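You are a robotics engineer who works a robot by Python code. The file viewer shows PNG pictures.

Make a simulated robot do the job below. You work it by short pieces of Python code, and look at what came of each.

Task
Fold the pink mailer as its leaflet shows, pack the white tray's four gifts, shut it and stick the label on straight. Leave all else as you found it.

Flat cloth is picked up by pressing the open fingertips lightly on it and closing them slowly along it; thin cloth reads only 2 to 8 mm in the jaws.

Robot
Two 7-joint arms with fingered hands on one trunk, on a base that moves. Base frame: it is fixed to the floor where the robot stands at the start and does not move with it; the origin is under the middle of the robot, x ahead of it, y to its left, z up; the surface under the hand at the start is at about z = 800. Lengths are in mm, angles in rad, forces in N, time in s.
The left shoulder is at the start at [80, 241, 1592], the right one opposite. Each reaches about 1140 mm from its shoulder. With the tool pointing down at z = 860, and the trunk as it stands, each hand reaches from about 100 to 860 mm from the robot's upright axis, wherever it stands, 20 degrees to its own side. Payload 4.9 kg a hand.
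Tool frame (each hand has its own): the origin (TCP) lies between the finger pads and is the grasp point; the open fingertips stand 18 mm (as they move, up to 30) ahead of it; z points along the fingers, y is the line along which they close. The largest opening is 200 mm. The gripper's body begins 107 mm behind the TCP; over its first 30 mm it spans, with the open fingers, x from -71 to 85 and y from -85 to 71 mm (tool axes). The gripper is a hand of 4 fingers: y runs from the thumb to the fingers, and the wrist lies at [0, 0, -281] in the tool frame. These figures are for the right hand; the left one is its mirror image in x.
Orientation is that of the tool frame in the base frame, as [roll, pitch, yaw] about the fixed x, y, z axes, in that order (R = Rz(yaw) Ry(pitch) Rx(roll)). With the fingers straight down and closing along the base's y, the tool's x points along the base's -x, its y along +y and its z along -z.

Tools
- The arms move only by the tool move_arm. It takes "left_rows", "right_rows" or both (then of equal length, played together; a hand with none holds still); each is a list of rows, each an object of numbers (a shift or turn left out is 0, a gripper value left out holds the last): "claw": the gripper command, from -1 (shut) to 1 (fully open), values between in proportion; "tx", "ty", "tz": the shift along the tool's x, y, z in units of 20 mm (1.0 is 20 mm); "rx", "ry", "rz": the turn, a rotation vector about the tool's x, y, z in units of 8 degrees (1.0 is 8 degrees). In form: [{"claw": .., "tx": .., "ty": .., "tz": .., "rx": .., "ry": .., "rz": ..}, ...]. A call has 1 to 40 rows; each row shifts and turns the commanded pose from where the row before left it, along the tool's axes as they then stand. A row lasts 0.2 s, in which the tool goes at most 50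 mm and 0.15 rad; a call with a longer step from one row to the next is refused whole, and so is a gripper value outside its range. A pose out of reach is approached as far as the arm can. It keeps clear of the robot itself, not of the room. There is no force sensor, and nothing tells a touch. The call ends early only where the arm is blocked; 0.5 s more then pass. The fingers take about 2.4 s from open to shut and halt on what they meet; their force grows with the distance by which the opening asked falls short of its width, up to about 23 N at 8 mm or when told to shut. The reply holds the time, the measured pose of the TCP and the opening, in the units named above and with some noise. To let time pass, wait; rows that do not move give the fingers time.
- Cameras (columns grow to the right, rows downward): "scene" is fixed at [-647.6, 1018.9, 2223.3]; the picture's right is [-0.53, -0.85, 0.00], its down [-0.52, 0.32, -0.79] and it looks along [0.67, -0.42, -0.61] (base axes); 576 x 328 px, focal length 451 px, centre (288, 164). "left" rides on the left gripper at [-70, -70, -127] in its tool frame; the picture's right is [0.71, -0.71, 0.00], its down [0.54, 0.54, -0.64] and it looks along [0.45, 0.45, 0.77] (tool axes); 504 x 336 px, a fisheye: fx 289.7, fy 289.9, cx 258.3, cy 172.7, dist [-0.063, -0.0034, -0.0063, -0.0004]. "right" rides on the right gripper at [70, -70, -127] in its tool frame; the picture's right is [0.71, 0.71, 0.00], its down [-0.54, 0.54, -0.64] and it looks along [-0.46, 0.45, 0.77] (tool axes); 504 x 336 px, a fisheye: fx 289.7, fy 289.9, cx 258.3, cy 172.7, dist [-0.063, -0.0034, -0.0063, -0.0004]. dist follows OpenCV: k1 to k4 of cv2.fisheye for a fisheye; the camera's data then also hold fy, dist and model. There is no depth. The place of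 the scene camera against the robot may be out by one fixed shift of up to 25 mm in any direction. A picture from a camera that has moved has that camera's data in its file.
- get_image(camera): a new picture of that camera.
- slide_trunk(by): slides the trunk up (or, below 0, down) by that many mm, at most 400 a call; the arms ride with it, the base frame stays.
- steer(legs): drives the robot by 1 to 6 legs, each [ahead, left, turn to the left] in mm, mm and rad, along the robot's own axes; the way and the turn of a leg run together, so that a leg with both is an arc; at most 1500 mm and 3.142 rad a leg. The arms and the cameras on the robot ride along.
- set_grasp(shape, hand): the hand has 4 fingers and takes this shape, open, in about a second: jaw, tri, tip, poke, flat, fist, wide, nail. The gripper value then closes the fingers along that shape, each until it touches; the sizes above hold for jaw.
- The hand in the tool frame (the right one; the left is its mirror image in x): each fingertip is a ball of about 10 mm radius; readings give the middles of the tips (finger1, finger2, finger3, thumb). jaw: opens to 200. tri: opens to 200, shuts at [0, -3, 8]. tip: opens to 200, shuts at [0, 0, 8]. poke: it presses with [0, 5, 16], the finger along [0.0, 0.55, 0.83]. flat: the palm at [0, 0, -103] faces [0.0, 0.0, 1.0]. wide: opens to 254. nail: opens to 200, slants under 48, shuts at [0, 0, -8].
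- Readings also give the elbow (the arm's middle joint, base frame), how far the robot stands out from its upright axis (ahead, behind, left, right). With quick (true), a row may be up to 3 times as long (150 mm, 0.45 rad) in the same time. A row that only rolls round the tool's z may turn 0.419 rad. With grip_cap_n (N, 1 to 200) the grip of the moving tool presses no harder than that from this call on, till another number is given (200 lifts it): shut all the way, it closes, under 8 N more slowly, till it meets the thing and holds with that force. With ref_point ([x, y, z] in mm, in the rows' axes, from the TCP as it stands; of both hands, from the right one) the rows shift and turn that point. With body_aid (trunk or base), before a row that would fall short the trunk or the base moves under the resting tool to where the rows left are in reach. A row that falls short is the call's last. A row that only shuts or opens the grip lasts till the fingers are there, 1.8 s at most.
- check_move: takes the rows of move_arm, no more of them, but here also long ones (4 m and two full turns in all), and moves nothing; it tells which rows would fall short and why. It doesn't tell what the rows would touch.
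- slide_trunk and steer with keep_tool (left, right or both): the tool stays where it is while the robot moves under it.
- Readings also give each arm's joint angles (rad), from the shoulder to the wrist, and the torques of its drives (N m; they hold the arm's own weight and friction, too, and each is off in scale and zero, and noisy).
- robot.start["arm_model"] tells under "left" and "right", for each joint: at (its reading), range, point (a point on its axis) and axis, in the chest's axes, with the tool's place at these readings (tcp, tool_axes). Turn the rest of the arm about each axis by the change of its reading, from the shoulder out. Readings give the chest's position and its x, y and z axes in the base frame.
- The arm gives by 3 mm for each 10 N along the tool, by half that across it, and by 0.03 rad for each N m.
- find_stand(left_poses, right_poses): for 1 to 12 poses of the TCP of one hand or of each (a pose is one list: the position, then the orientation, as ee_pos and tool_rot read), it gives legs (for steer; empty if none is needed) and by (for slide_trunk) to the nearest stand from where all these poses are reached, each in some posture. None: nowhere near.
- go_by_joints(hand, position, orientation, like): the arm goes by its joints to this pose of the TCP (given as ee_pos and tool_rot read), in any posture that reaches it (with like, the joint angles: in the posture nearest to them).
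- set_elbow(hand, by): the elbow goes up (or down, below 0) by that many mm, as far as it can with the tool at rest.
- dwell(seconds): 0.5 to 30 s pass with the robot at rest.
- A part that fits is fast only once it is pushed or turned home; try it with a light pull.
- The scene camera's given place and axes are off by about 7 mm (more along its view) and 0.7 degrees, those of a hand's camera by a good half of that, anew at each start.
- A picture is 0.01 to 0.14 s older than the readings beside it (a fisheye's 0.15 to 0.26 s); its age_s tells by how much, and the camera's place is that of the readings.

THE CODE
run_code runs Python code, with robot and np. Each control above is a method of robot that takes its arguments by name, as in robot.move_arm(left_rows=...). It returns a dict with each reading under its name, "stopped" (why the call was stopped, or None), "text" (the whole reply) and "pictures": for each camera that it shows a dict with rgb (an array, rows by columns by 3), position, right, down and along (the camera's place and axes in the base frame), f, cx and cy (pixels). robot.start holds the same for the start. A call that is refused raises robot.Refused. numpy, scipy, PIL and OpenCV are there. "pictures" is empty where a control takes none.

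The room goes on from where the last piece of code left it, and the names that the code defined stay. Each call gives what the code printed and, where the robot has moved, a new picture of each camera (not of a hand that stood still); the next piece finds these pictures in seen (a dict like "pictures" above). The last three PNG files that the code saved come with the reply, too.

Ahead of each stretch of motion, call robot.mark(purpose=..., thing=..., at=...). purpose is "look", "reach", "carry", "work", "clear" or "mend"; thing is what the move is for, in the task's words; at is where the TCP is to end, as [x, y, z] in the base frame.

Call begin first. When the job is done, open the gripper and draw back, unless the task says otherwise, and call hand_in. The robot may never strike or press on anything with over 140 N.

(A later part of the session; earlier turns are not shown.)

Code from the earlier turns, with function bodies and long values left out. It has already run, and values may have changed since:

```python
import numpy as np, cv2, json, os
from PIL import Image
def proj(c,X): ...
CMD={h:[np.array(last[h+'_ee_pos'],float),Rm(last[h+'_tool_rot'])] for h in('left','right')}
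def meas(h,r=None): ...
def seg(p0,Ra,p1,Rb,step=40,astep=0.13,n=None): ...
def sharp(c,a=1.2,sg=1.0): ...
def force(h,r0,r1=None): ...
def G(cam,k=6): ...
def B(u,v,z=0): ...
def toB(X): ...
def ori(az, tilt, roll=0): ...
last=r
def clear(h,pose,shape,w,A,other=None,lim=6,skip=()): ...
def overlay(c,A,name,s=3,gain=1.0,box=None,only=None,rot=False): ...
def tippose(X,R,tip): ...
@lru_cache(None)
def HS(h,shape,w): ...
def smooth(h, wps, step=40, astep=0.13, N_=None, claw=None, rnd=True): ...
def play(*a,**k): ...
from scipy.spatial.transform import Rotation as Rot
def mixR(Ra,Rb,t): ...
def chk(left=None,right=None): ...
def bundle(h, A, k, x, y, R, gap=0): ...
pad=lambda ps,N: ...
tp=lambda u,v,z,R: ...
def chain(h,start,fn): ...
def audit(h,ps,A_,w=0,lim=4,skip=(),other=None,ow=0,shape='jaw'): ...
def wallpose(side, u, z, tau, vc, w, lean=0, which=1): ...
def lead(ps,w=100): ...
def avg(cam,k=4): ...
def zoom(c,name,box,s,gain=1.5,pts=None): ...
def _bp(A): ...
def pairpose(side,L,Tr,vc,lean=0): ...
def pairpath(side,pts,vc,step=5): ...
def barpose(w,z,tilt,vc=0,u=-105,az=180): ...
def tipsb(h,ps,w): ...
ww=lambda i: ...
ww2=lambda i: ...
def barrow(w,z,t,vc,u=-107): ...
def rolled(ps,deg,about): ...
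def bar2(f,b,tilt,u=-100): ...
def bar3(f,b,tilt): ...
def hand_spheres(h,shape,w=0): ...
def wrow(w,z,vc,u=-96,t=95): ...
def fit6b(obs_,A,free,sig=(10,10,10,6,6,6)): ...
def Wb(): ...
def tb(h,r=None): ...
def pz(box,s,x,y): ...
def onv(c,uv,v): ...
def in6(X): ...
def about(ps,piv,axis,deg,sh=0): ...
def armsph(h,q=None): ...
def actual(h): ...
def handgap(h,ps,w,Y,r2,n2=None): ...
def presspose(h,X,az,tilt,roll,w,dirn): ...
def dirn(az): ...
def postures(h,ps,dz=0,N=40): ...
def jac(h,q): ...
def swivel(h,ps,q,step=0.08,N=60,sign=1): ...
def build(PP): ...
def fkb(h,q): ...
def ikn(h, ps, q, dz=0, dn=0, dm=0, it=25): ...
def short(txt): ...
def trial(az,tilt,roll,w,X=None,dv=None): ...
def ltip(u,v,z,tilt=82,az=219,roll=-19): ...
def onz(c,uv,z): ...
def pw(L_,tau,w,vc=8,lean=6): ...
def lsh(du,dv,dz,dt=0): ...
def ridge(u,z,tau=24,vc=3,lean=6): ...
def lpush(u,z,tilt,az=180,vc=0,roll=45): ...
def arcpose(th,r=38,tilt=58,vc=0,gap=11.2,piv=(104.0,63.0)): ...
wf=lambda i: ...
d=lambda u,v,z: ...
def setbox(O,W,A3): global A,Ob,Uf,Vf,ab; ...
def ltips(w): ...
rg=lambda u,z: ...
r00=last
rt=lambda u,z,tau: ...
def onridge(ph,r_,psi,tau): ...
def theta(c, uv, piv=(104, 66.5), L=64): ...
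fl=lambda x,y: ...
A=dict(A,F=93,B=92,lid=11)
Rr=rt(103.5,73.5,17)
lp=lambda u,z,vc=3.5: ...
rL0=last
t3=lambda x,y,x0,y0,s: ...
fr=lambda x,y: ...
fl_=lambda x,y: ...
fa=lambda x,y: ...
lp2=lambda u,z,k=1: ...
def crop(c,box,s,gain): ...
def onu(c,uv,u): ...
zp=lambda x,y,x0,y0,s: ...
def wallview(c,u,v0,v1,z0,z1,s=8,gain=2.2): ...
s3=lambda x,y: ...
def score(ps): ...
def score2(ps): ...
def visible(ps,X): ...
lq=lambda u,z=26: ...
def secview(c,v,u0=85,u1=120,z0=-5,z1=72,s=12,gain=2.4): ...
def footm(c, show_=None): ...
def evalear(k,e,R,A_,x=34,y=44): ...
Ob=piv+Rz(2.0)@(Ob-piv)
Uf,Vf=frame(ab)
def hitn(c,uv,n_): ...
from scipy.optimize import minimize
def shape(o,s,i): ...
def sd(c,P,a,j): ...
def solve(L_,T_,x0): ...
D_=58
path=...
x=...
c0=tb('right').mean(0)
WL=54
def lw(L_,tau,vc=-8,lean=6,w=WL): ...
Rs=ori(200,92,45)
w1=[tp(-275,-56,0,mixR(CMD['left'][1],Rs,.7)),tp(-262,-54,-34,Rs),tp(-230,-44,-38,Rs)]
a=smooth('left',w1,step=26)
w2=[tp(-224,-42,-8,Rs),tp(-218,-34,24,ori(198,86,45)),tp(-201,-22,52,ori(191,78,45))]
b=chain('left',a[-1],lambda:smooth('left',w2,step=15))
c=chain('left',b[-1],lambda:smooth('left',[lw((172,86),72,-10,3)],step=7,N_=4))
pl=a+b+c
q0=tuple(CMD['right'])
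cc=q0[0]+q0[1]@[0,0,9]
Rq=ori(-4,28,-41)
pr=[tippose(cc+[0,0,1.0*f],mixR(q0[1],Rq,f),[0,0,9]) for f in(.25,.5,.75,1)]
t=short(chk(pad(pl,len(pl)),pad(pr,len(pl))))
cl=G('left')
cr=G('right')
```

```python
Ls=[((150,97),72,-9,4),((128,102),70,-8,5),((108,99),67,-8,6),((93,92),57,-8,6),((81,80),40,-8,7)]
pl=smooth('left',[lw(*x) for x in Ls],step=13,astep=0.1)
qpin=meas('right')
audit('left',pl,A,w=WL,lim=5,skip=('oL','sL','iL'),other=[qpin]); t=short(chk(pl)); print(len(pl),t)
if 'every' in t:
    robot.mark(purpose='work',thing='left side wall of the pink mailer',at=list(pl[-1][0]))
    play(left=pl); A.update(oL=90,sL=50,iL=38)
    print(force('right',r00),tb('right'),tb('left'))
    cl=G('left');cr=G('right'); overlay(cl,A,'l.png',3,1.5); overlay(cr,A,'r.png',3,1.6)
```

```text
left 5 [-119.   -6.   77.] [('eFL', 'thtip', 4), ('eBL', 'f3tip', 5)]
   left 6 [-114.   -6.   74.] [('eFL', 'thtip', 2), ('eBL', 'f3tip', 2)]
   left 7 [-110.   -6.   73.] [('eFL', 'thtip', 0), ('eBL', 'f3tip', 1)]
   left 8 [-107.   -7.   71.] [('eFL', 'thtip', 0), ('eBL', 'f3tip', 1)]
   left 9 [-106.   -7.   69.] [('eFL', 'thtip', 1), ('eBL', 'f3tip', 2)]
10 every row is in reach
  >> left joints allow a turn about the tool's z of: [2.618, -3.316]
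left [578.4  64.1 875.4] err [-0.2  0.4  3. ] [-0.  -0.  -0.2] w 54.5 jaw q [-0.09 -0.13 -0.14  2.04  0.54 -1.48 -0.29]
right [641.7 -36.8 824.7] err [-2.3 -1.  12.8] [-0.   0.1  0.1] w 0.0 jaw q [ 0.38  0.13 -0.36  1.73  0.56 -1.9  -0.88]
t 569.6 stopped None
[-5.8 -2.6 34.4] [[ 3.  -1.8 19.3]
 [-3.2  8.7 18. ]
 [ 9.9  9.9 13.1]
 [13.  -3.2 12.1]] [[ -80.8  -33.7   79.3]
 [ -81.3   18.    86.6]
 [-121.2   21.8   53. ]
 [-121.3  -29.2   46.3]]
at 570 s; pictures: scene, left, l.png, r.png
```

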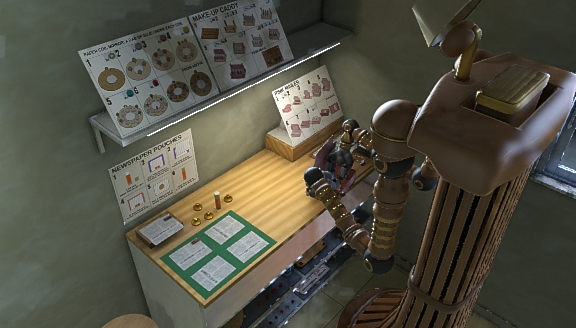

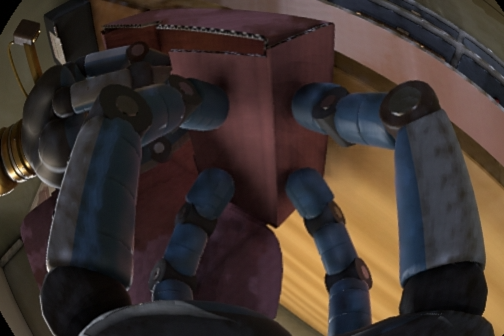

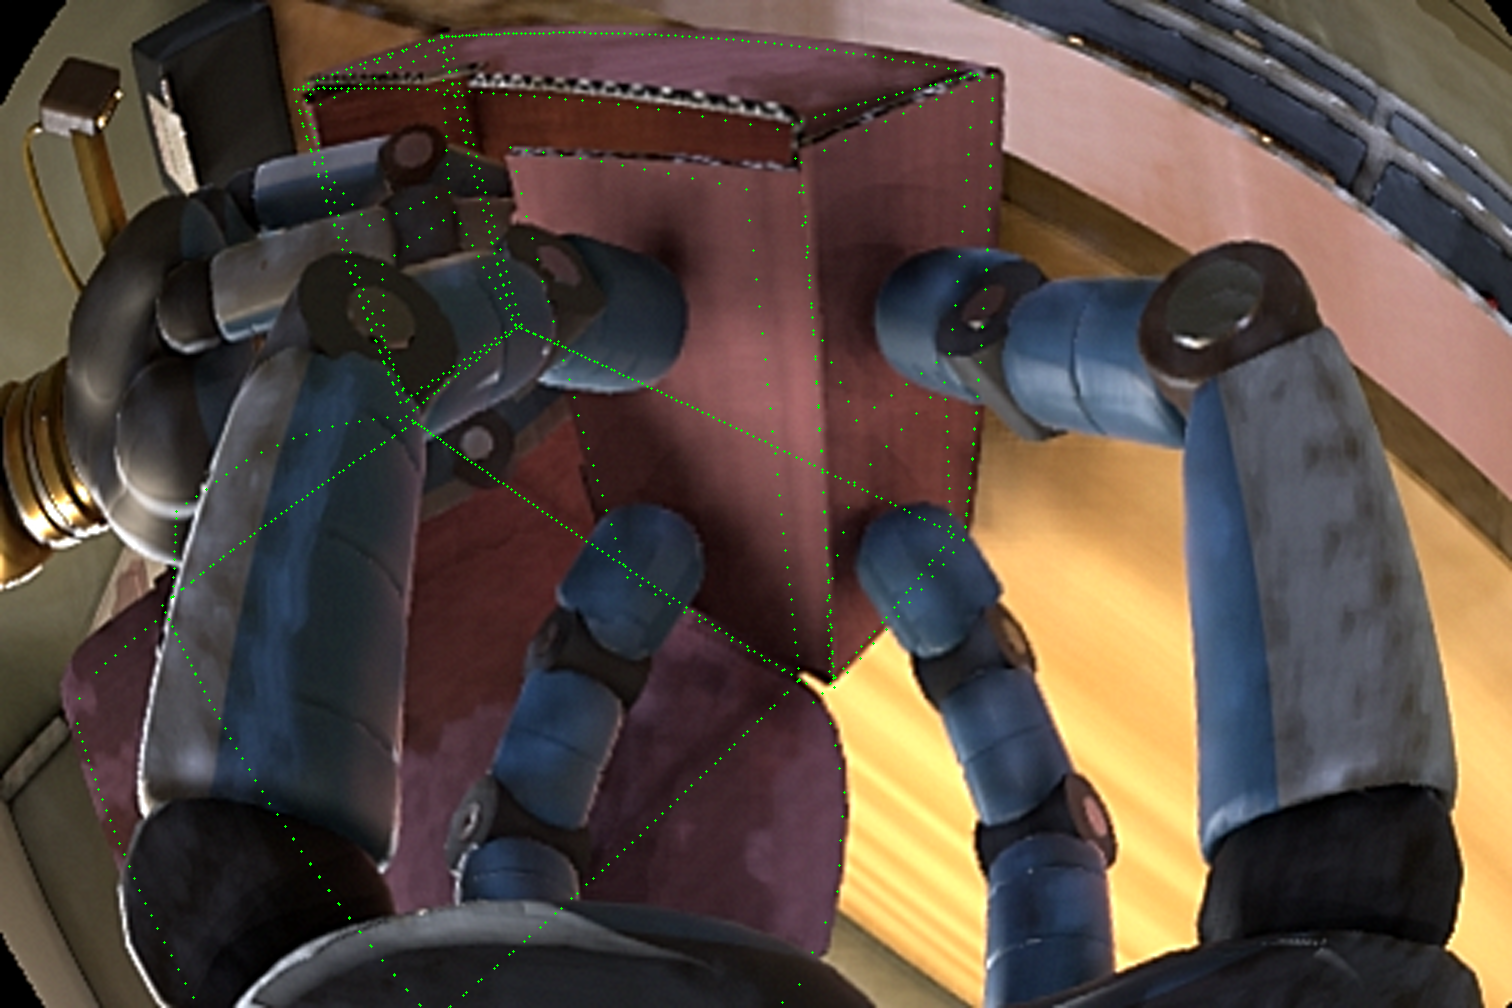

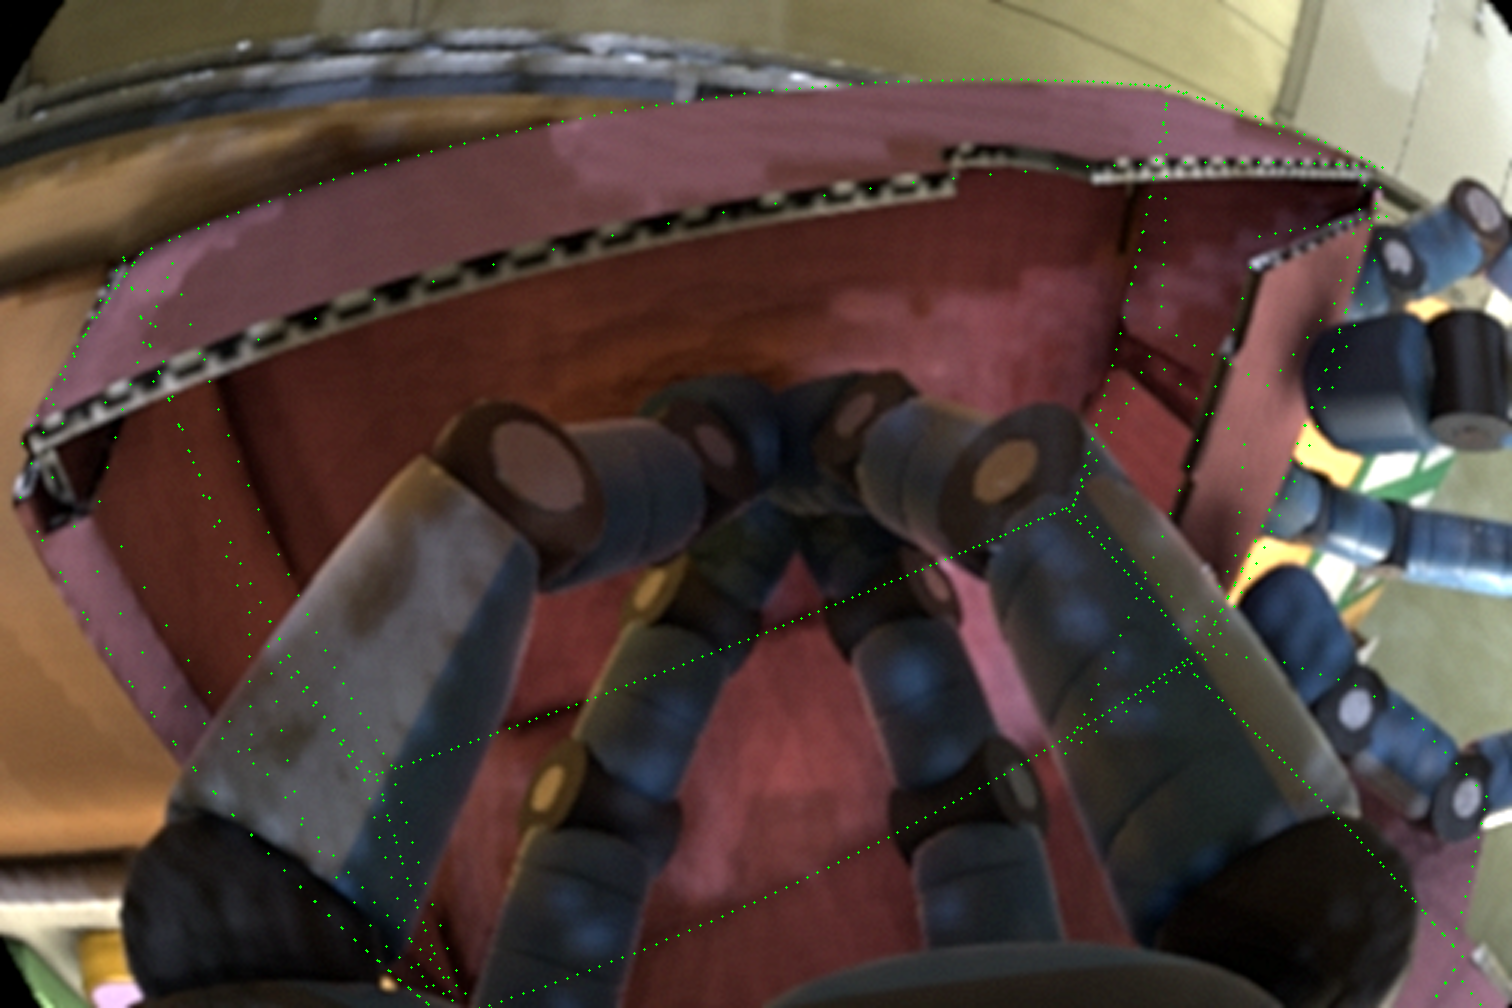

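```python
cl=G('left',12)
def secv(c,v,u0,u1,z0,z1,s=12,gain=2.2):
    us=np.arange(u0,u1,1/s); zs=np.arange(z1,z0,-1/s); U,Z=np.meshgrid(us,zs)
    X=Ob+U[...,None]*Uf+v*Vf+Z[...,None]*np.array([0,0,1.]); uv=proj(c,X.reshape(-1,3)).reshape(U.shape+(2,)).astype(np.float32)
    im=np.clip(cv2.remap(sharp(c,.7)['rgb'].astype(np.float32),uv[...,0],uv[...,1],cv2.INTER_CUBIC)*gain,0,255).astype(np.uint8)
    for u in range(int(np.ceil(u0/10)*10),int(u1),10): im[::14,int((u-u0)*s)]=(0,255,0)
    for z in range(int(np.ceil(z0/10+.01)*10),int(z1),10): im[int((z1-z)*s),::14]=(0,255,0)
    return im
Image.fromarray(secv(cl,-64,-125,-35,35,85)).save('w.png'); zoom(cl,'l.png',(235,20,305,85),14,2.0); print(toB(cl['position']))
```

```text
[-187.6769389  -116.11872928  156.1       ]
at 570 s; pictures: w.png, l.png
```

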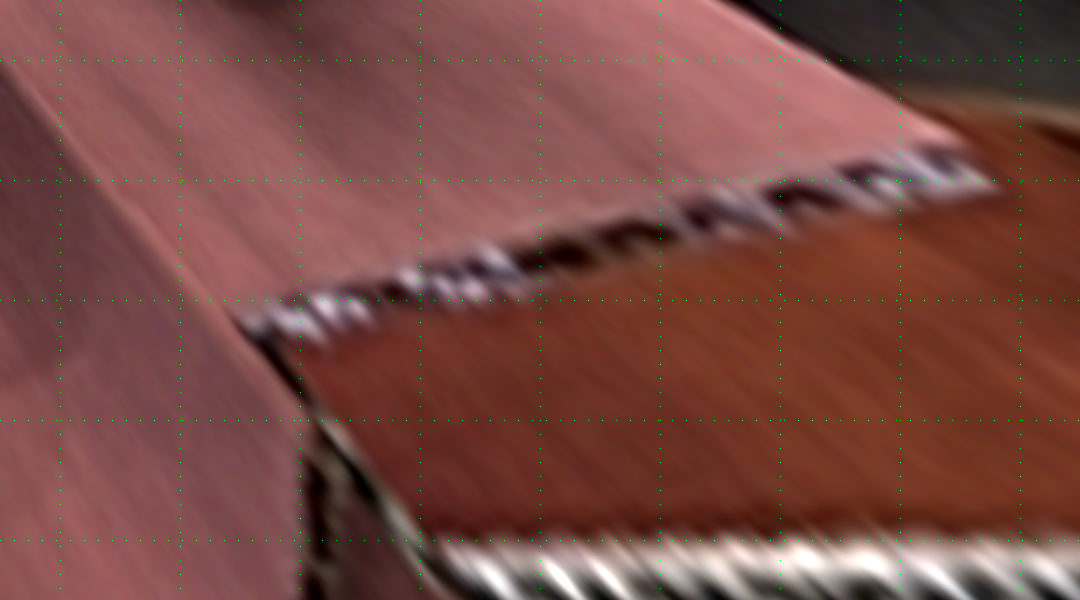

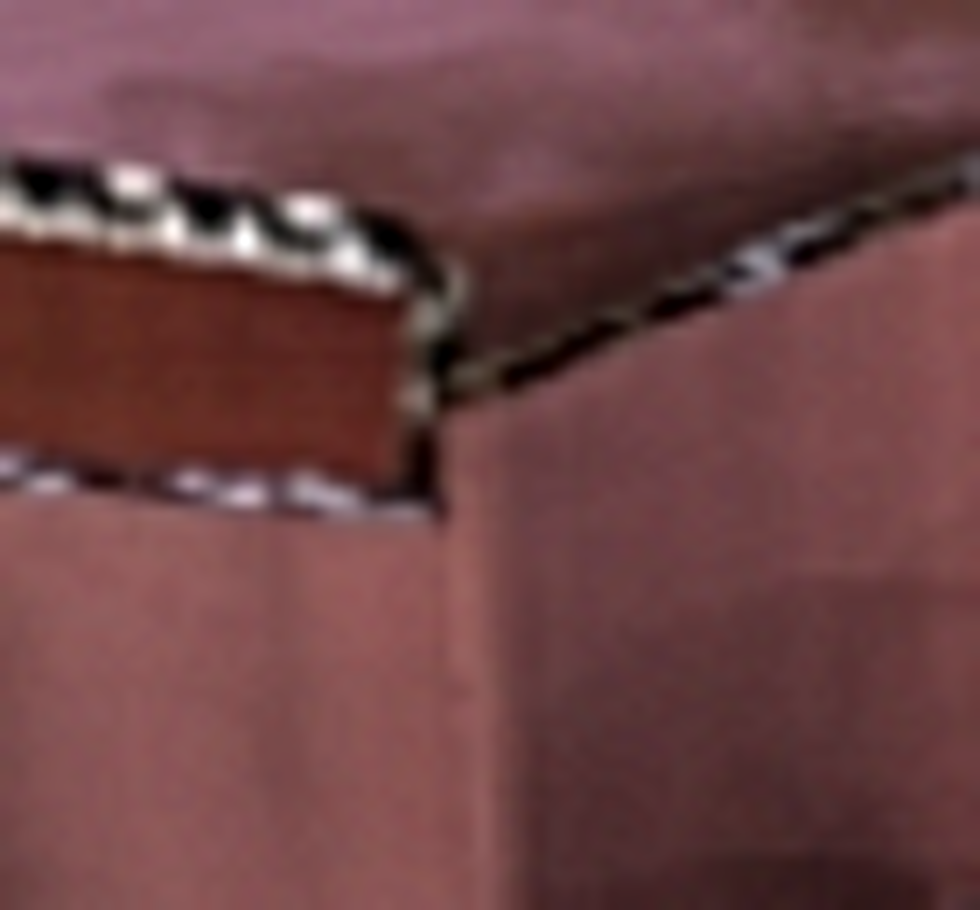

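```python
Ls=[((75,68),29,-8,6),((74,56),26,-8,5),((75,46),27,-8,4)]
pl=smooth('left',[lw(*x) for x in Ls],step=8,astep=0.08)
audit('left',pl,A,w=WL,lim=3,skip=('oL','sL','iL','eFL','eBL'),other=[qpin]); t=short(chk(pl)); print(len(pl),t)
if 'every' in t:
    robot.mark(purpose='work',thing='left side wall of the pink mailer',at=list(pl[-1][0]))
    play(left=pl); A.update(oL=90,sL=95,iL=42)
    print(force('right',r00),tb('right'),tb('left'))
    cl=G('left',10);cr=G('right',10); overlay(cl,A,'l.png',3,1.5); overlay(cr,A,'r.png',3,1.8); Image.fromarray(secv(cl,-64,-125,-45,10,80,s=13)).save('w.png')
```

```text
6 every row is in reach
  >> left joints allow a turn about the tool's z of: [2.793, -3.142]
left [579.3  57.9 846.5] err [-0.5 -1.6  2.2] [-0.   0.2 -0.2] w 55.5 jaw q [-0.15 -0.04 -0.21  1.98  0.34 -1.6  -0.14]
right [641.7 -36.8 824.7] err [-2.3 -1.  12.8] [-0.   0.1  0.2] w 0.0 jaw q [ 0.38  0.13 -0.36  1.73  0.56 -1.9  -0.88]
t 571.3 stopped None
[-6.  -1.9 34.3] [[ 3.  -1.8 19.3]
 [-3.2  8.7 18. ]
 [ 9.9  9.9 13.1]
 [13.8 -3.5 13.1]] [[ -73.2  -36.6   46.2]
 [ -73.5   16.9   50.3]
 [-120.1   18.3   26.5]
 [-120.3  -33.    22.6]]
at 571 s; pictures: scene, left, l.png, r.png, w.png
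```

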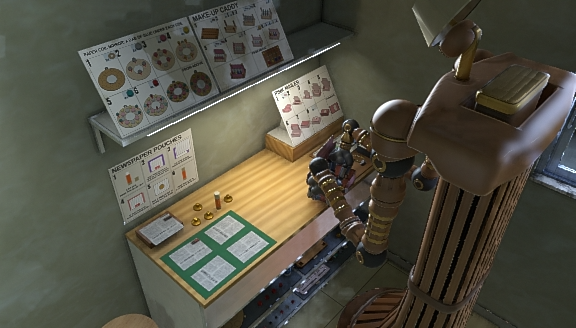

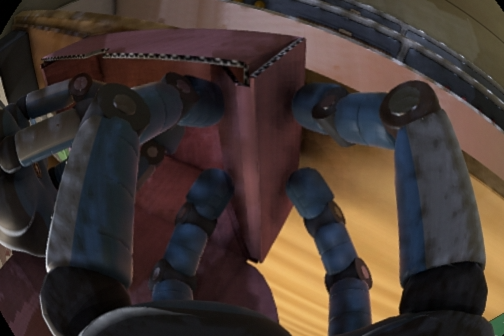

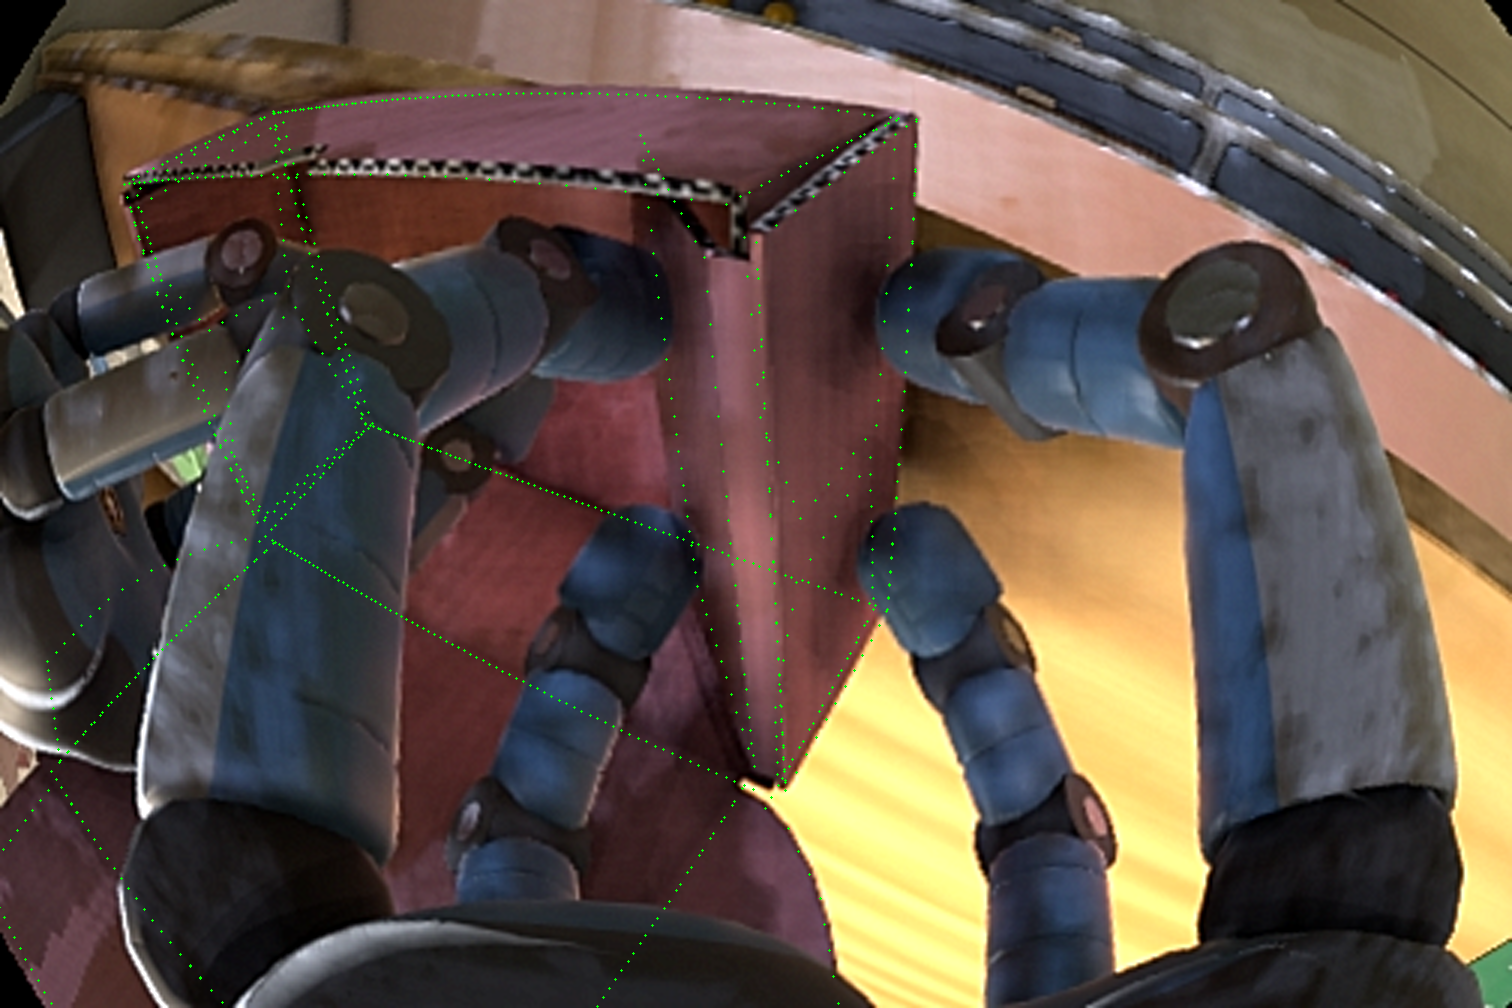

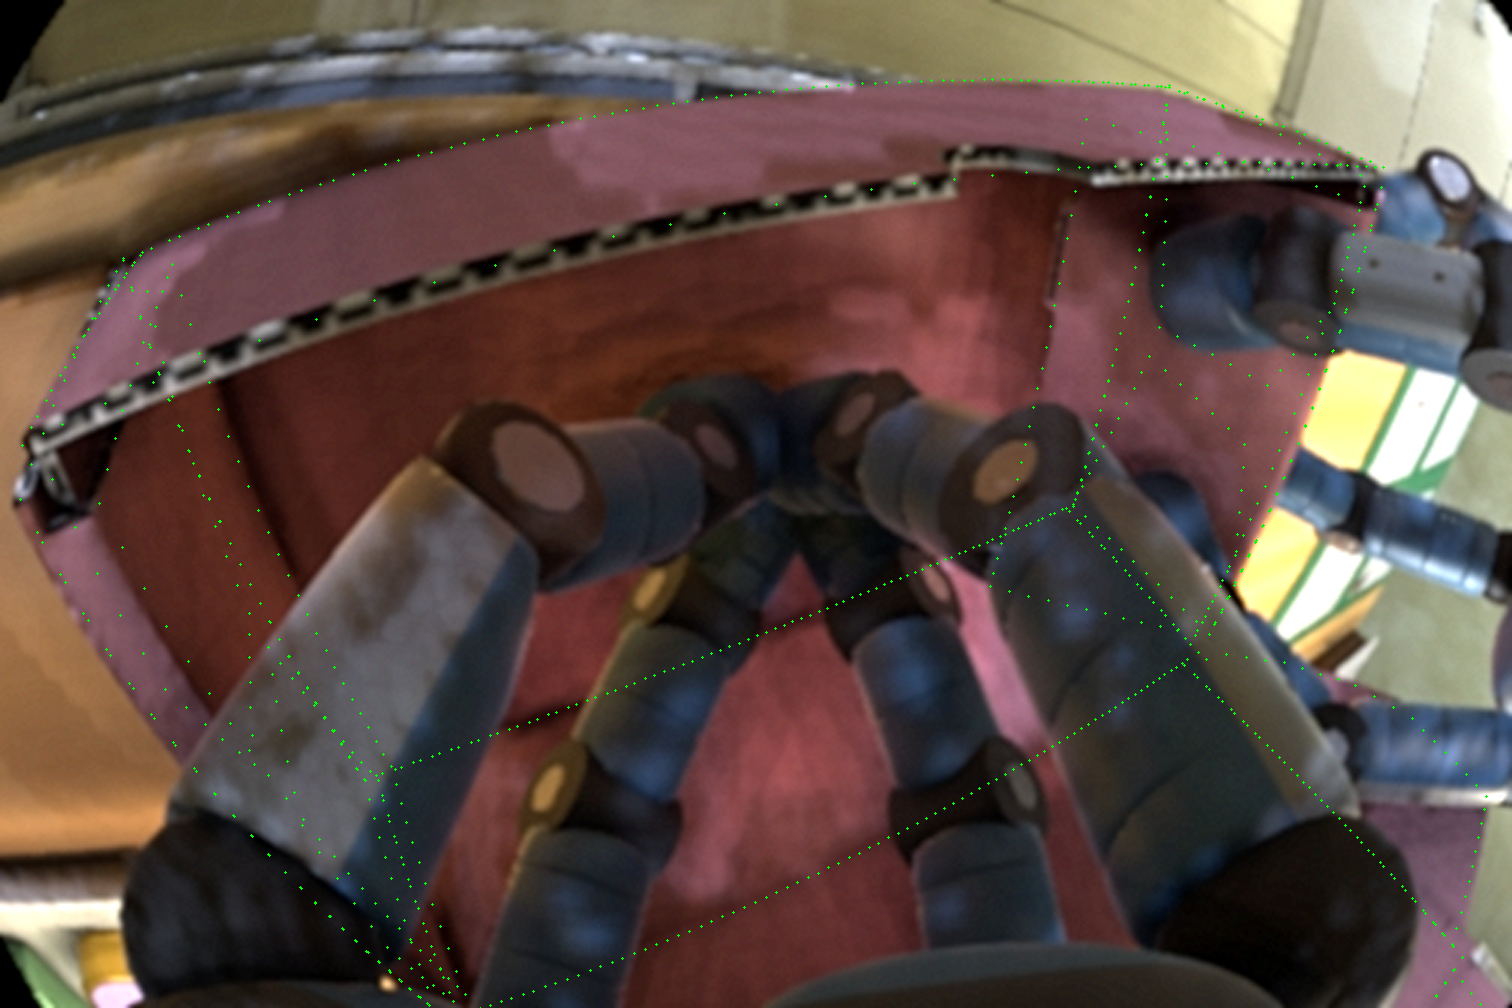

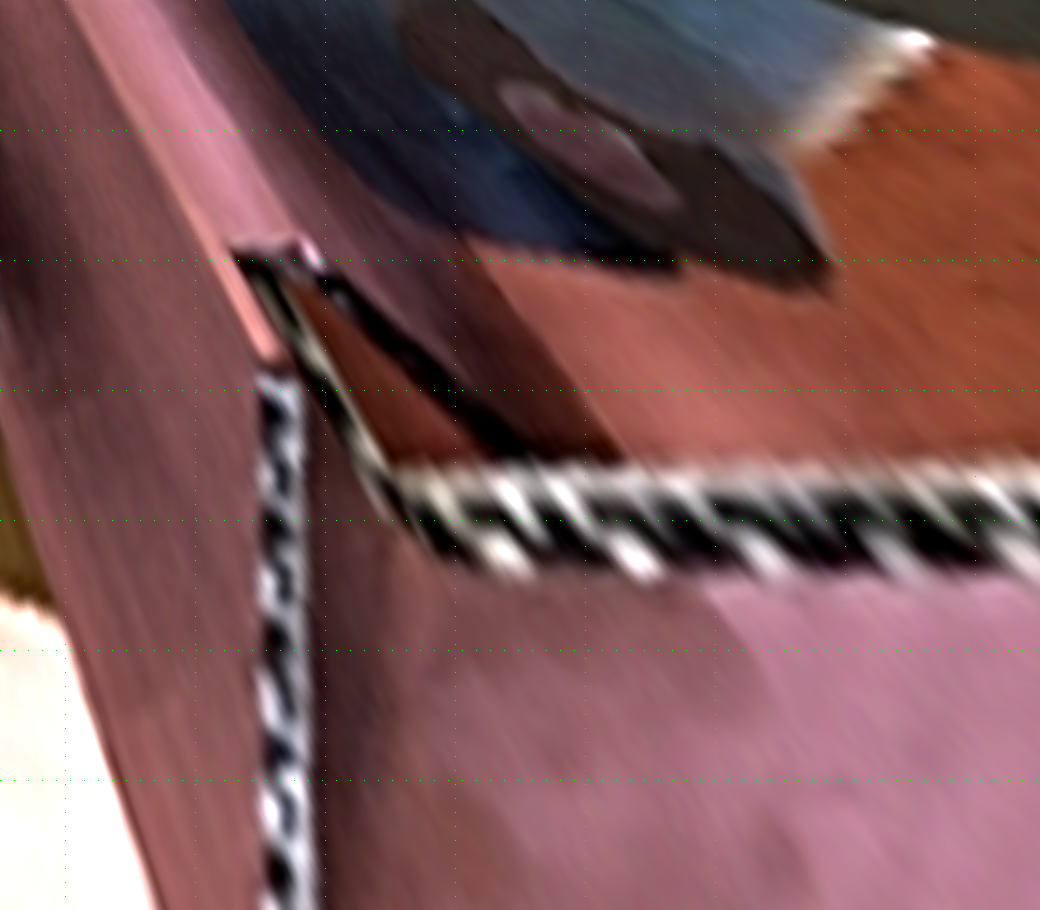

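```python
A.update(oL=90,sL=88,iL=44)
def rpush(u,z,vc=-6,R=None):
    R=Rr if R is None else R; P,names=HS('right','jaw',0); ti=[i for i,k in enumerate(names) if k.endswith('tip')]
    U=-(P[ti,:3]@R.T)@Uf; lead=[t for t,x in zip(ti,U) if x>U.max()-3]
    return tippose(B(-u,vc,z),R,P[lead,:3].mean(0))
def lT(T_,tau,vc,lean): return wallpose(-1,T_[0],T_[1],tau,vc,WL,lean,which=-1)
print(tb('left')[2:].mean(0), toB(lT((121.6,22.3),27,-8,4)[0]),toB(CMD['left'][0]))
Rr=ori(-8,46,-45)
def Ath(th): 
    s=88 if th>19 else 88-(19-th)*0.9; return {**A,'sL':s,'iL':180-th-s}
stages=[(48,lT((121.6,22.3),27,-8,4)),(42,lT((121.6,24),33,-7,3)),(36,lT((121.6,27),46,-6,2)),(30,lT((121.6,29),60,-4,1)),(24,lT((121.6,31),71,-3,0))]
RP=[]
for th,ql in stages:
    ps,inf=bundle('right',Ath(th),'iL',-7,51,Rr); RP.append(ps)
    print(th,toB(ps[0]+ps[1]@[0,0,9]).round(),inf[:2],clear('right',ps,'jaw',0,Ath(th),lim=8,skip=('iL',),other=('left',ql,'jaw',WL))[:4],'| L',clear('left',ql,'jaw',WL,Ath(th),lim=4)[:4])
for u in(80,86,92):
    ps=rpush(u,26); print(u,clear('right',ps,'jaw',0,Ath(max(0,(92-u)*1.6)),lim=8,other=('left',stages[-1][1],'jaw',WL))[:5])
```

```text
[-120.2    -7.35   24.55] [-101.92056405   -9.32577643   41.25948622] [-101.94328395   -7.66867914   41.26189102]
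48 [-53.  -7.  40.] ('thtip', [-14.0, 57.0]) [('HAND f2tip', 'f2d', 3)] | L [('iL', 'f1tip', -9), ('iL', 'f2tip', -6), ('iL', 'f1d', -5), ('iL', 'f2d', -2)]
42 [-56.  -7.  35.] ('f1tip', [-13.0, 43.0]) [('HAND f1tip', 'f1d', 3)] | L [('iL', 'f1tip', -3), ('iL', 'f2tip', -1), ('oL', 'f3tip', 0), ('oL', 'thtip', 0)]
36 [-58.  -7.  31.] ('f1tip', [-13.0, 44.0]) [('HAND f1tip', 'f1m', 8)] | L [('oL', 'f3tip', 0), ('oL', 'thtip', 0), ('iL', 'f1tip', 1), ('eFL', 'thtip', 2)]
30 [-62.  -7.  27.] ('f1tip', [-13.0, 44.0]) [('F', 'thp', 7)] | L [('oL', 'f3tip', 0), ('oL', 'thtip', 0), ('sL', 'f1tip', 0), ('iL', 'f1tip', 0)]
24 [-65.  -7.  23.] ('f1tip', [-13.0, 45.0]) [('F', 'thp', 6), ('base', 'f3tip', 7), ('base', 'thtip', 7)] | L [('oL', 'f3tip', 0), ('oL', 'thtip', 0), ('eFL', 'thtip', 2), ('eBL', 'f3tip', 2)]
80 [('iL', 'f1tip', -6), ('iL', 'f2tip', -4), ('iL', 'f1d', -2), ('iL', 'thtip', 0), ('iL', 'f2d', 0)]
86 [('iL', 'f1tip', -5), ('iL', 'f2tip', -3), ('iL', 'f1d', -2), ('iL', 'f2d', 0), ('iL', 'thtip', 3)]
92 [('iL', 'f1tip', -4), ('iL', 'f1d', -2), ('iL', 'f2tip', -2), ('iL', 'f2d', 0), ('iL', 'f1m', 2)]
at 571 s; pictures: none, as the robot has not moved
```

```python
Rr=ori(-5,46,-46); RP=[bundle('right',Ath(th),'iL',-5,52,Rr)[0] for th,_ in stages]
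a=smooth('right',[tp(3,2,20,CMD['right'][1]),tp(-22,-3,36,mixR(CMD['right'][1],Rr,.6)),tp(-46,-5,41,Rr)],step=16,astep=0.1)
LS=[stages[0][1]]+[s[1] for s in stages[1:]]
pr=list(a); pl=[tuple(CMD['left'])]*len(a)
Rw=[RP[0],RP[1],RP[2],RP[3],RP[4],rpush(80,26,-4)]; Lw=[lT((121.6,23),30,-7.5,3.5),lT((121.6,25),39,-7,3),lT((121.6,28),52,-6,2),lT((121.6,31),64,-4,1),lT((121.6,32),72,-3,0),lT((121.6,32),73,-3,0)]
r_,l_=pr[-1],pl[-1]
for qr,ql in zip(Rw,Lw):
    k=2 if Rot.from_matrix(l_[1].T@ql[1]).magnitude()>0.14 else 1
    pr+=seg(*r_,*qr,n=k); pl+=seg(*l_,*ql,n=k); r_,l_=qr,ql
for i in range(len(pr)):
    c=clear('right',pr[i],'jaw',0,A,lim=4,skip=('iL',),other=('left',pl[i],'jaw',WL))
    if c: print(i,c[:3])
t=short(chk(pl,pr)); print(len(pr),t)
if 'every' in t:
    robot.mark(purpose='work',thing='left inner wall of the pink mailer',at=list(pr[-1][0]))
    play(left=pl,right=pr); A.update(sL=86,iL=76); rR1=last
    print(force('right',r00),tb('right'),tb('left'),force('left',rL0))
    cl=G('left',10);cr=G('right',10); overlay(cl,A,'l.png',3,1.5); overlay(cr,A,'r.png',3,2.0); Image.fromarray(secv(cl,-64,-125,-65,-5,80,s=11)).save('w.png')
```

```text
0 [('base', 'thtip', 1), ('lid', 'palm', 1), ('base', 'f3tip', 2)]
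1 [('lid', 'palm', 3)]
4 [('HAND f2tip', 'f2tip', 8)]
5 [('HAND f2tip', 'f2d', 3)]
6 [('HAND f2tip', 'f2d', 5)]
7 [('HAND f2tip', 'f2d', 8)]
8 [('HAND f1tip', 'f1m', 10)]
15 every row is in reach
  >> left joints allow a turn about the tool's z of: [2.269, -3.665]
  >> right joints allow a turn about the tool's z of: [3.665, -2.269]
left [573.8  81.3 863.5] err [-0.7  2.3  1.1] [ 0.2  0.2 -0.3] w 54.8 jaw q [ 0.05 -0.17 -0.01  1.74  1.26 -1.38 -0.73]
right [600.3  28.7 831.2] err [ 1.9 -1.5 -0.4] [-0.1 -0.2 -0.1] w 0.0 jaw q [ 0.35  0.07 -0.32  1.7   0.84 -1.82 -0.76]
t 574.9 stopped None
[ 9.6 -4.6 -0.4] [[-73.5  -7.8  27.8]
 [-79.6   3.6  28.6]
 [-68.6   3.2  19.8]
 [-67.  -11.1  16.7]] [[-108.4  -27.7   82.6]
 [-108.5   23.7   83.4]
 [-123.4   22.8   33.9]
 [-123.9  -28.1   33.1]] [ 1.7 10.4 -2.5]
at 575 s; pictures: scene, right, left, l.png, r.png, w.png
```

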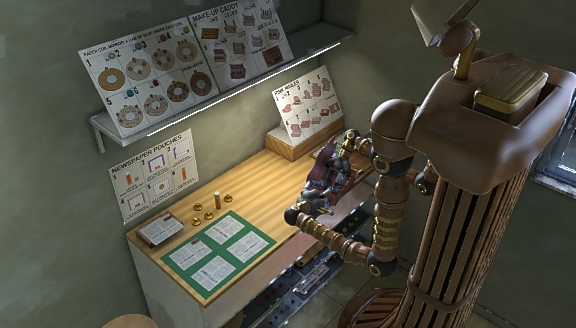

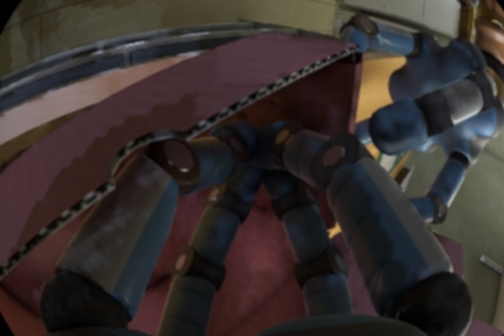

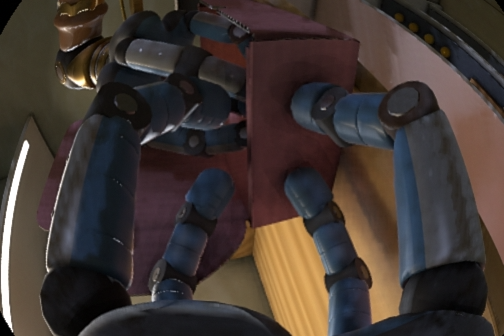

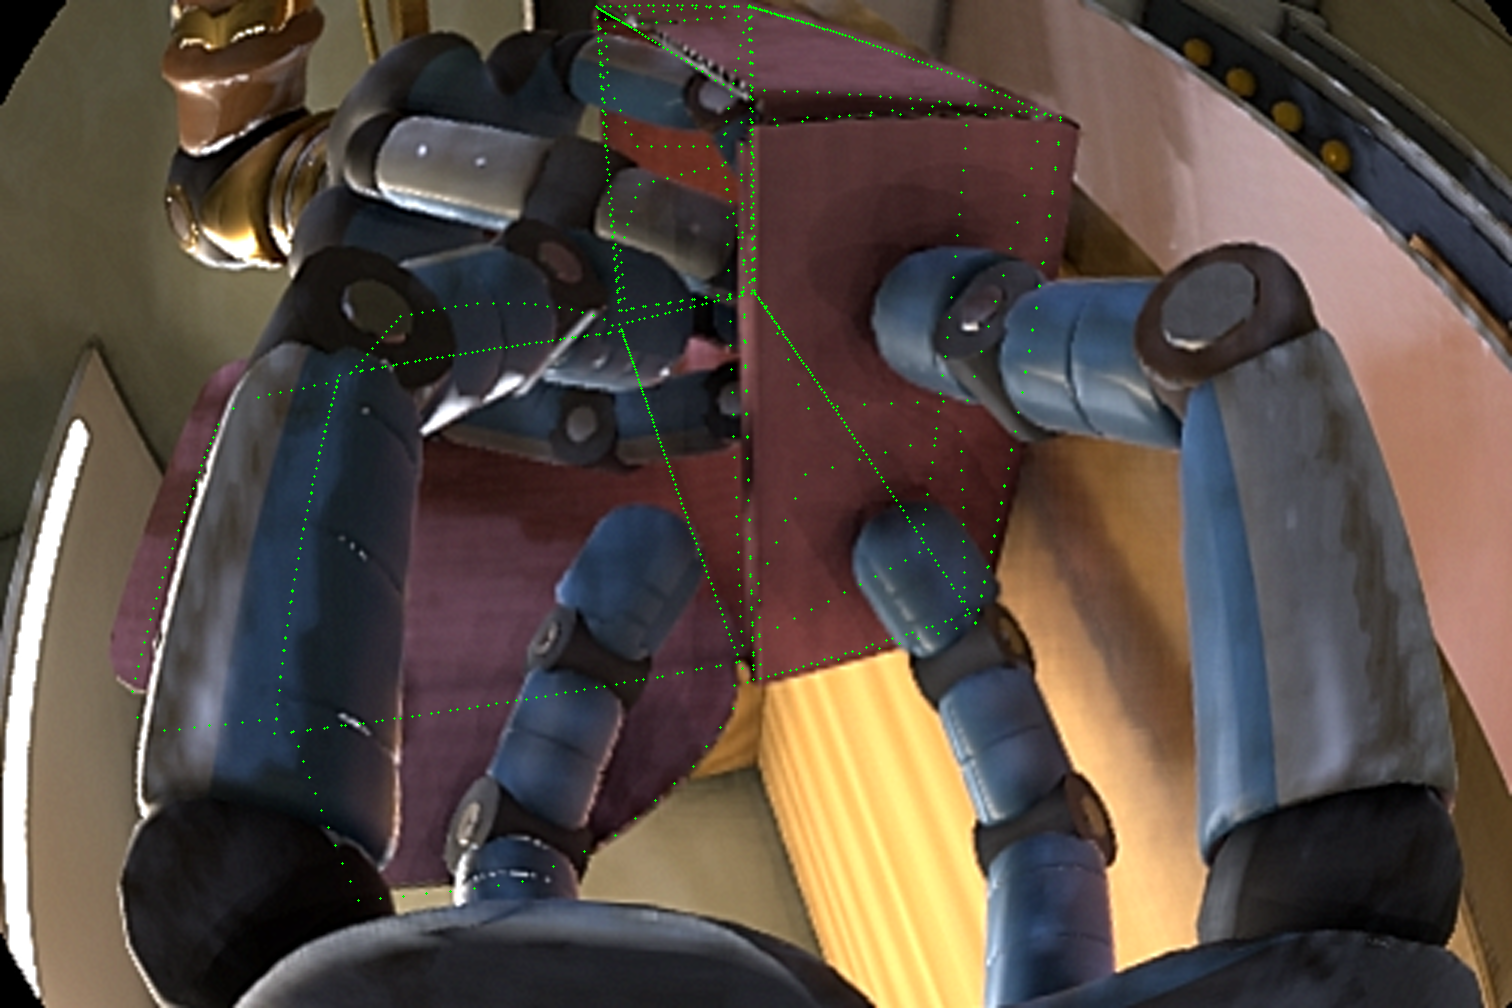

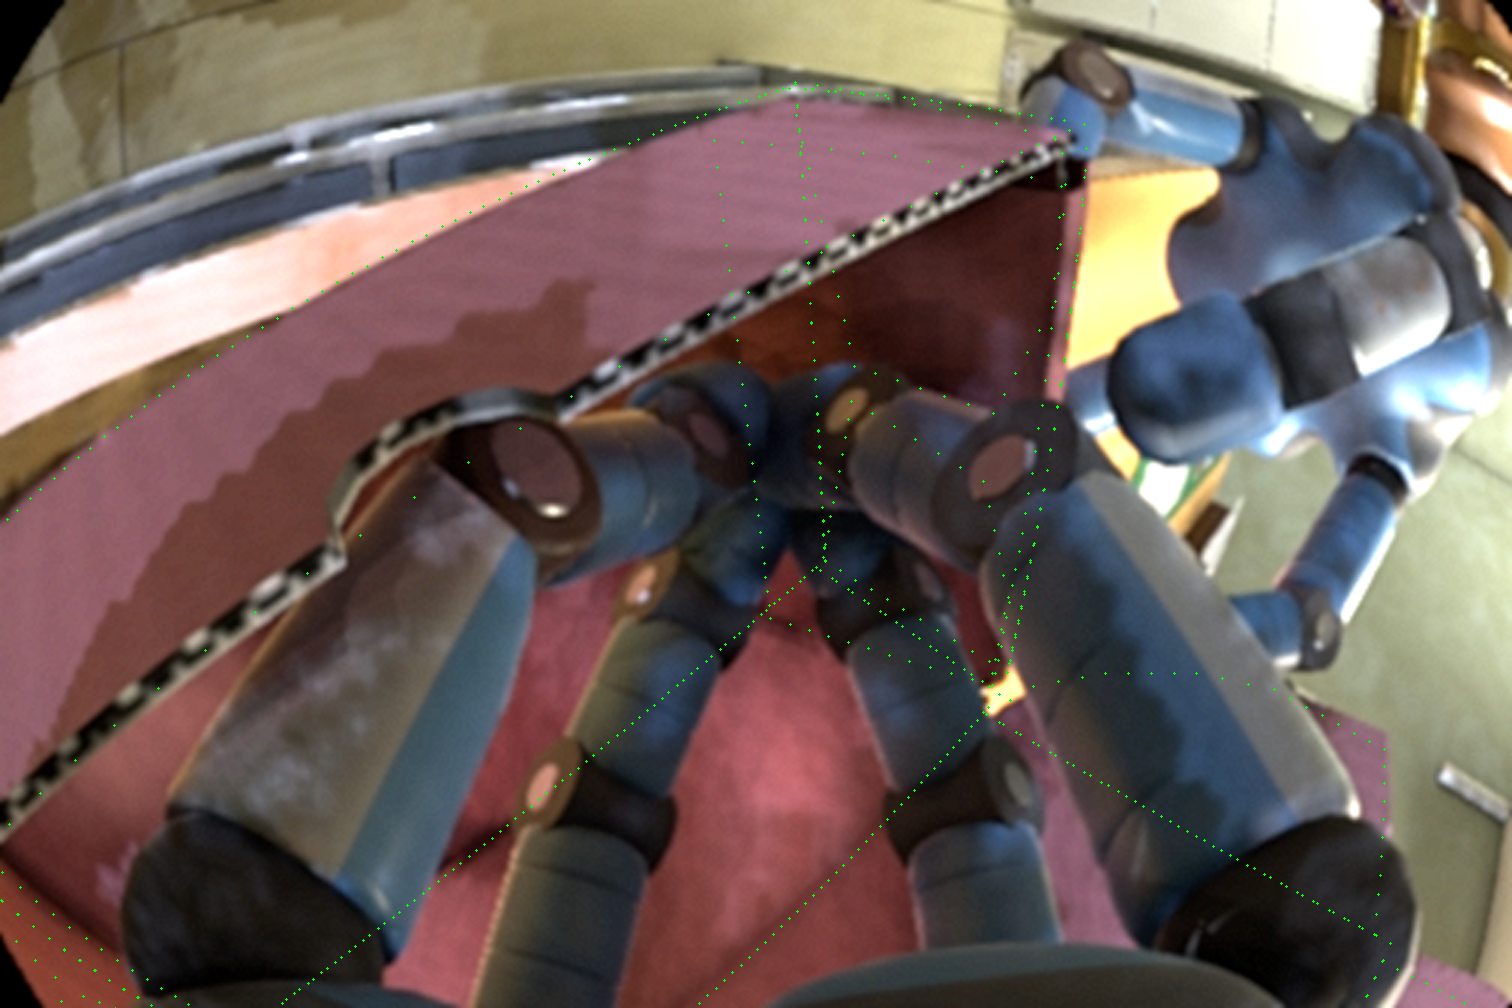

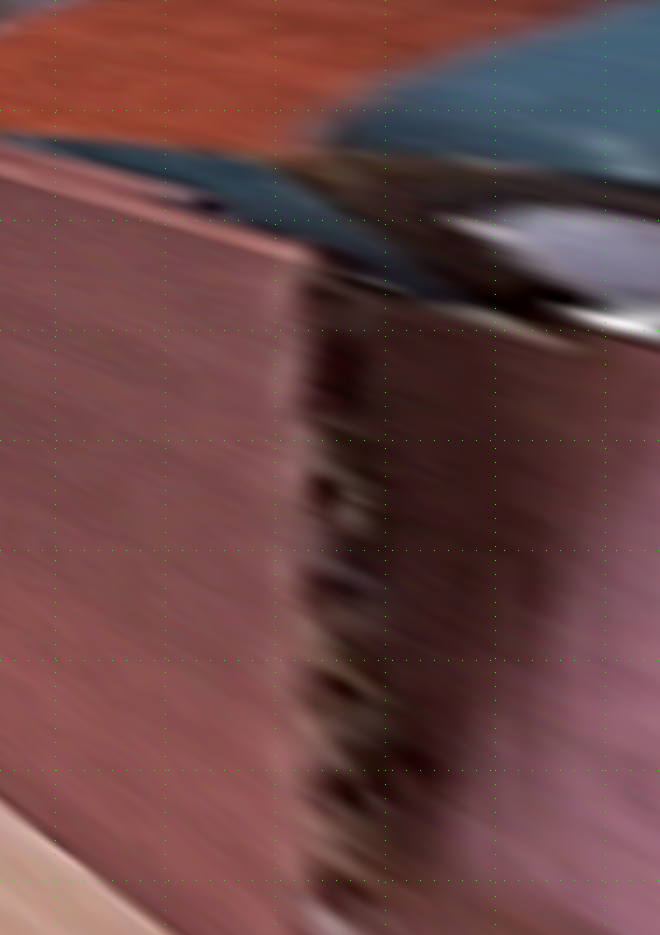

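```python
def footL(c,gain=4.0):
    s=16; us=np.arange(-118,-72,1/s); vs=np.arange(-8,-72,-1/s); U,V=np.meshgrid(us,vs)
    X=Ob+U[...,None]*Uf+V[...,None]*Vf; uv=proj(c,X.reshape(-1,3)).reshape(U.shape+(2,)).astype(np.float32)
    im=np.clip(cv2.remap(sharp(c,.7)['rgb'].astype(np.float32),uv[...,0],uv[...,1],cv2.INTER_CUBIC)*gain,0,255).astype(np.uint8)
    for u in range(-115,-72,5): im[::14,int((u+118)*s)]=(0,255,0) if u%10==0 else (0,120,255)
    return im
FL0=footL(G('right',16)); rL2=last
us=np.linspace(80,93,7)[1:]; pr=[rpush(u,26+(u-80)*0.1,-4) for u in us]; pl=[lT((121.6-x,32),73,-3,0) for x in np.linspace(0,3,7)[1:]]
robot.mark(purpose='work',thing='left inner wall of the pink mailer',at=list(pr[-1][0]))
play(left=pl,right=pr)
Wm=np.array([Uf,Vf,[0,0,1]])
print(Wm@force('right',rR1),Wm@force('left',rL2),tb('right'),tb('left'))
cl=G('left',8);cr=G('right',16); FL1=footL(cr); Image.fromarray(np.hstack([FL0,FL1])).save('w.png'); zoom(cr,'r.png',(220,20,400,150),7,3.0); zoom(cl,'l.png',(200,10,380,240),4,2.0)
```

```text
>> left joints allow a turn about the tool's z of: [2.269, -3.665]
  >> right joints allow a turn about the tool's z of: [3.665, -2.269]
left [574.8  80.5 862.4] err [-1.2  4.1  0. ] [ 0.4  0.3 -0.1] w 54.5 jaw q [ 0.05 -0.17 -0.01  1.75  1.26 -1.38 -0.72]
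right [595.8  38.5 832.2] err [ 3.5 -3.1 -0.7] [-0.1 -0.3 -0.2] w 0.0 jaw q [ 0.34  0.06 -0.33  1.7   0.84 -1.81 -0.74]
t 576.3 stopped None
[ 5.47346741  0.44850253 -0.5       ] [-6.94994614 -0.44525129  3.1       ] [[-84.   -8.   28.3]
 [-89.3   4.4  29.2]
 [-78.6   2.7  19.5]
 [-78.1 -10.6  17.7]] [[-107.1  -27.1   81.4]
 [-107.3   24.2   82.3]
 [-122.4   23.3   32.8]
 [-122.7  -27.    33.3]]
at 576 s; pictures: scene, right, w.png, r.png, l.png
```

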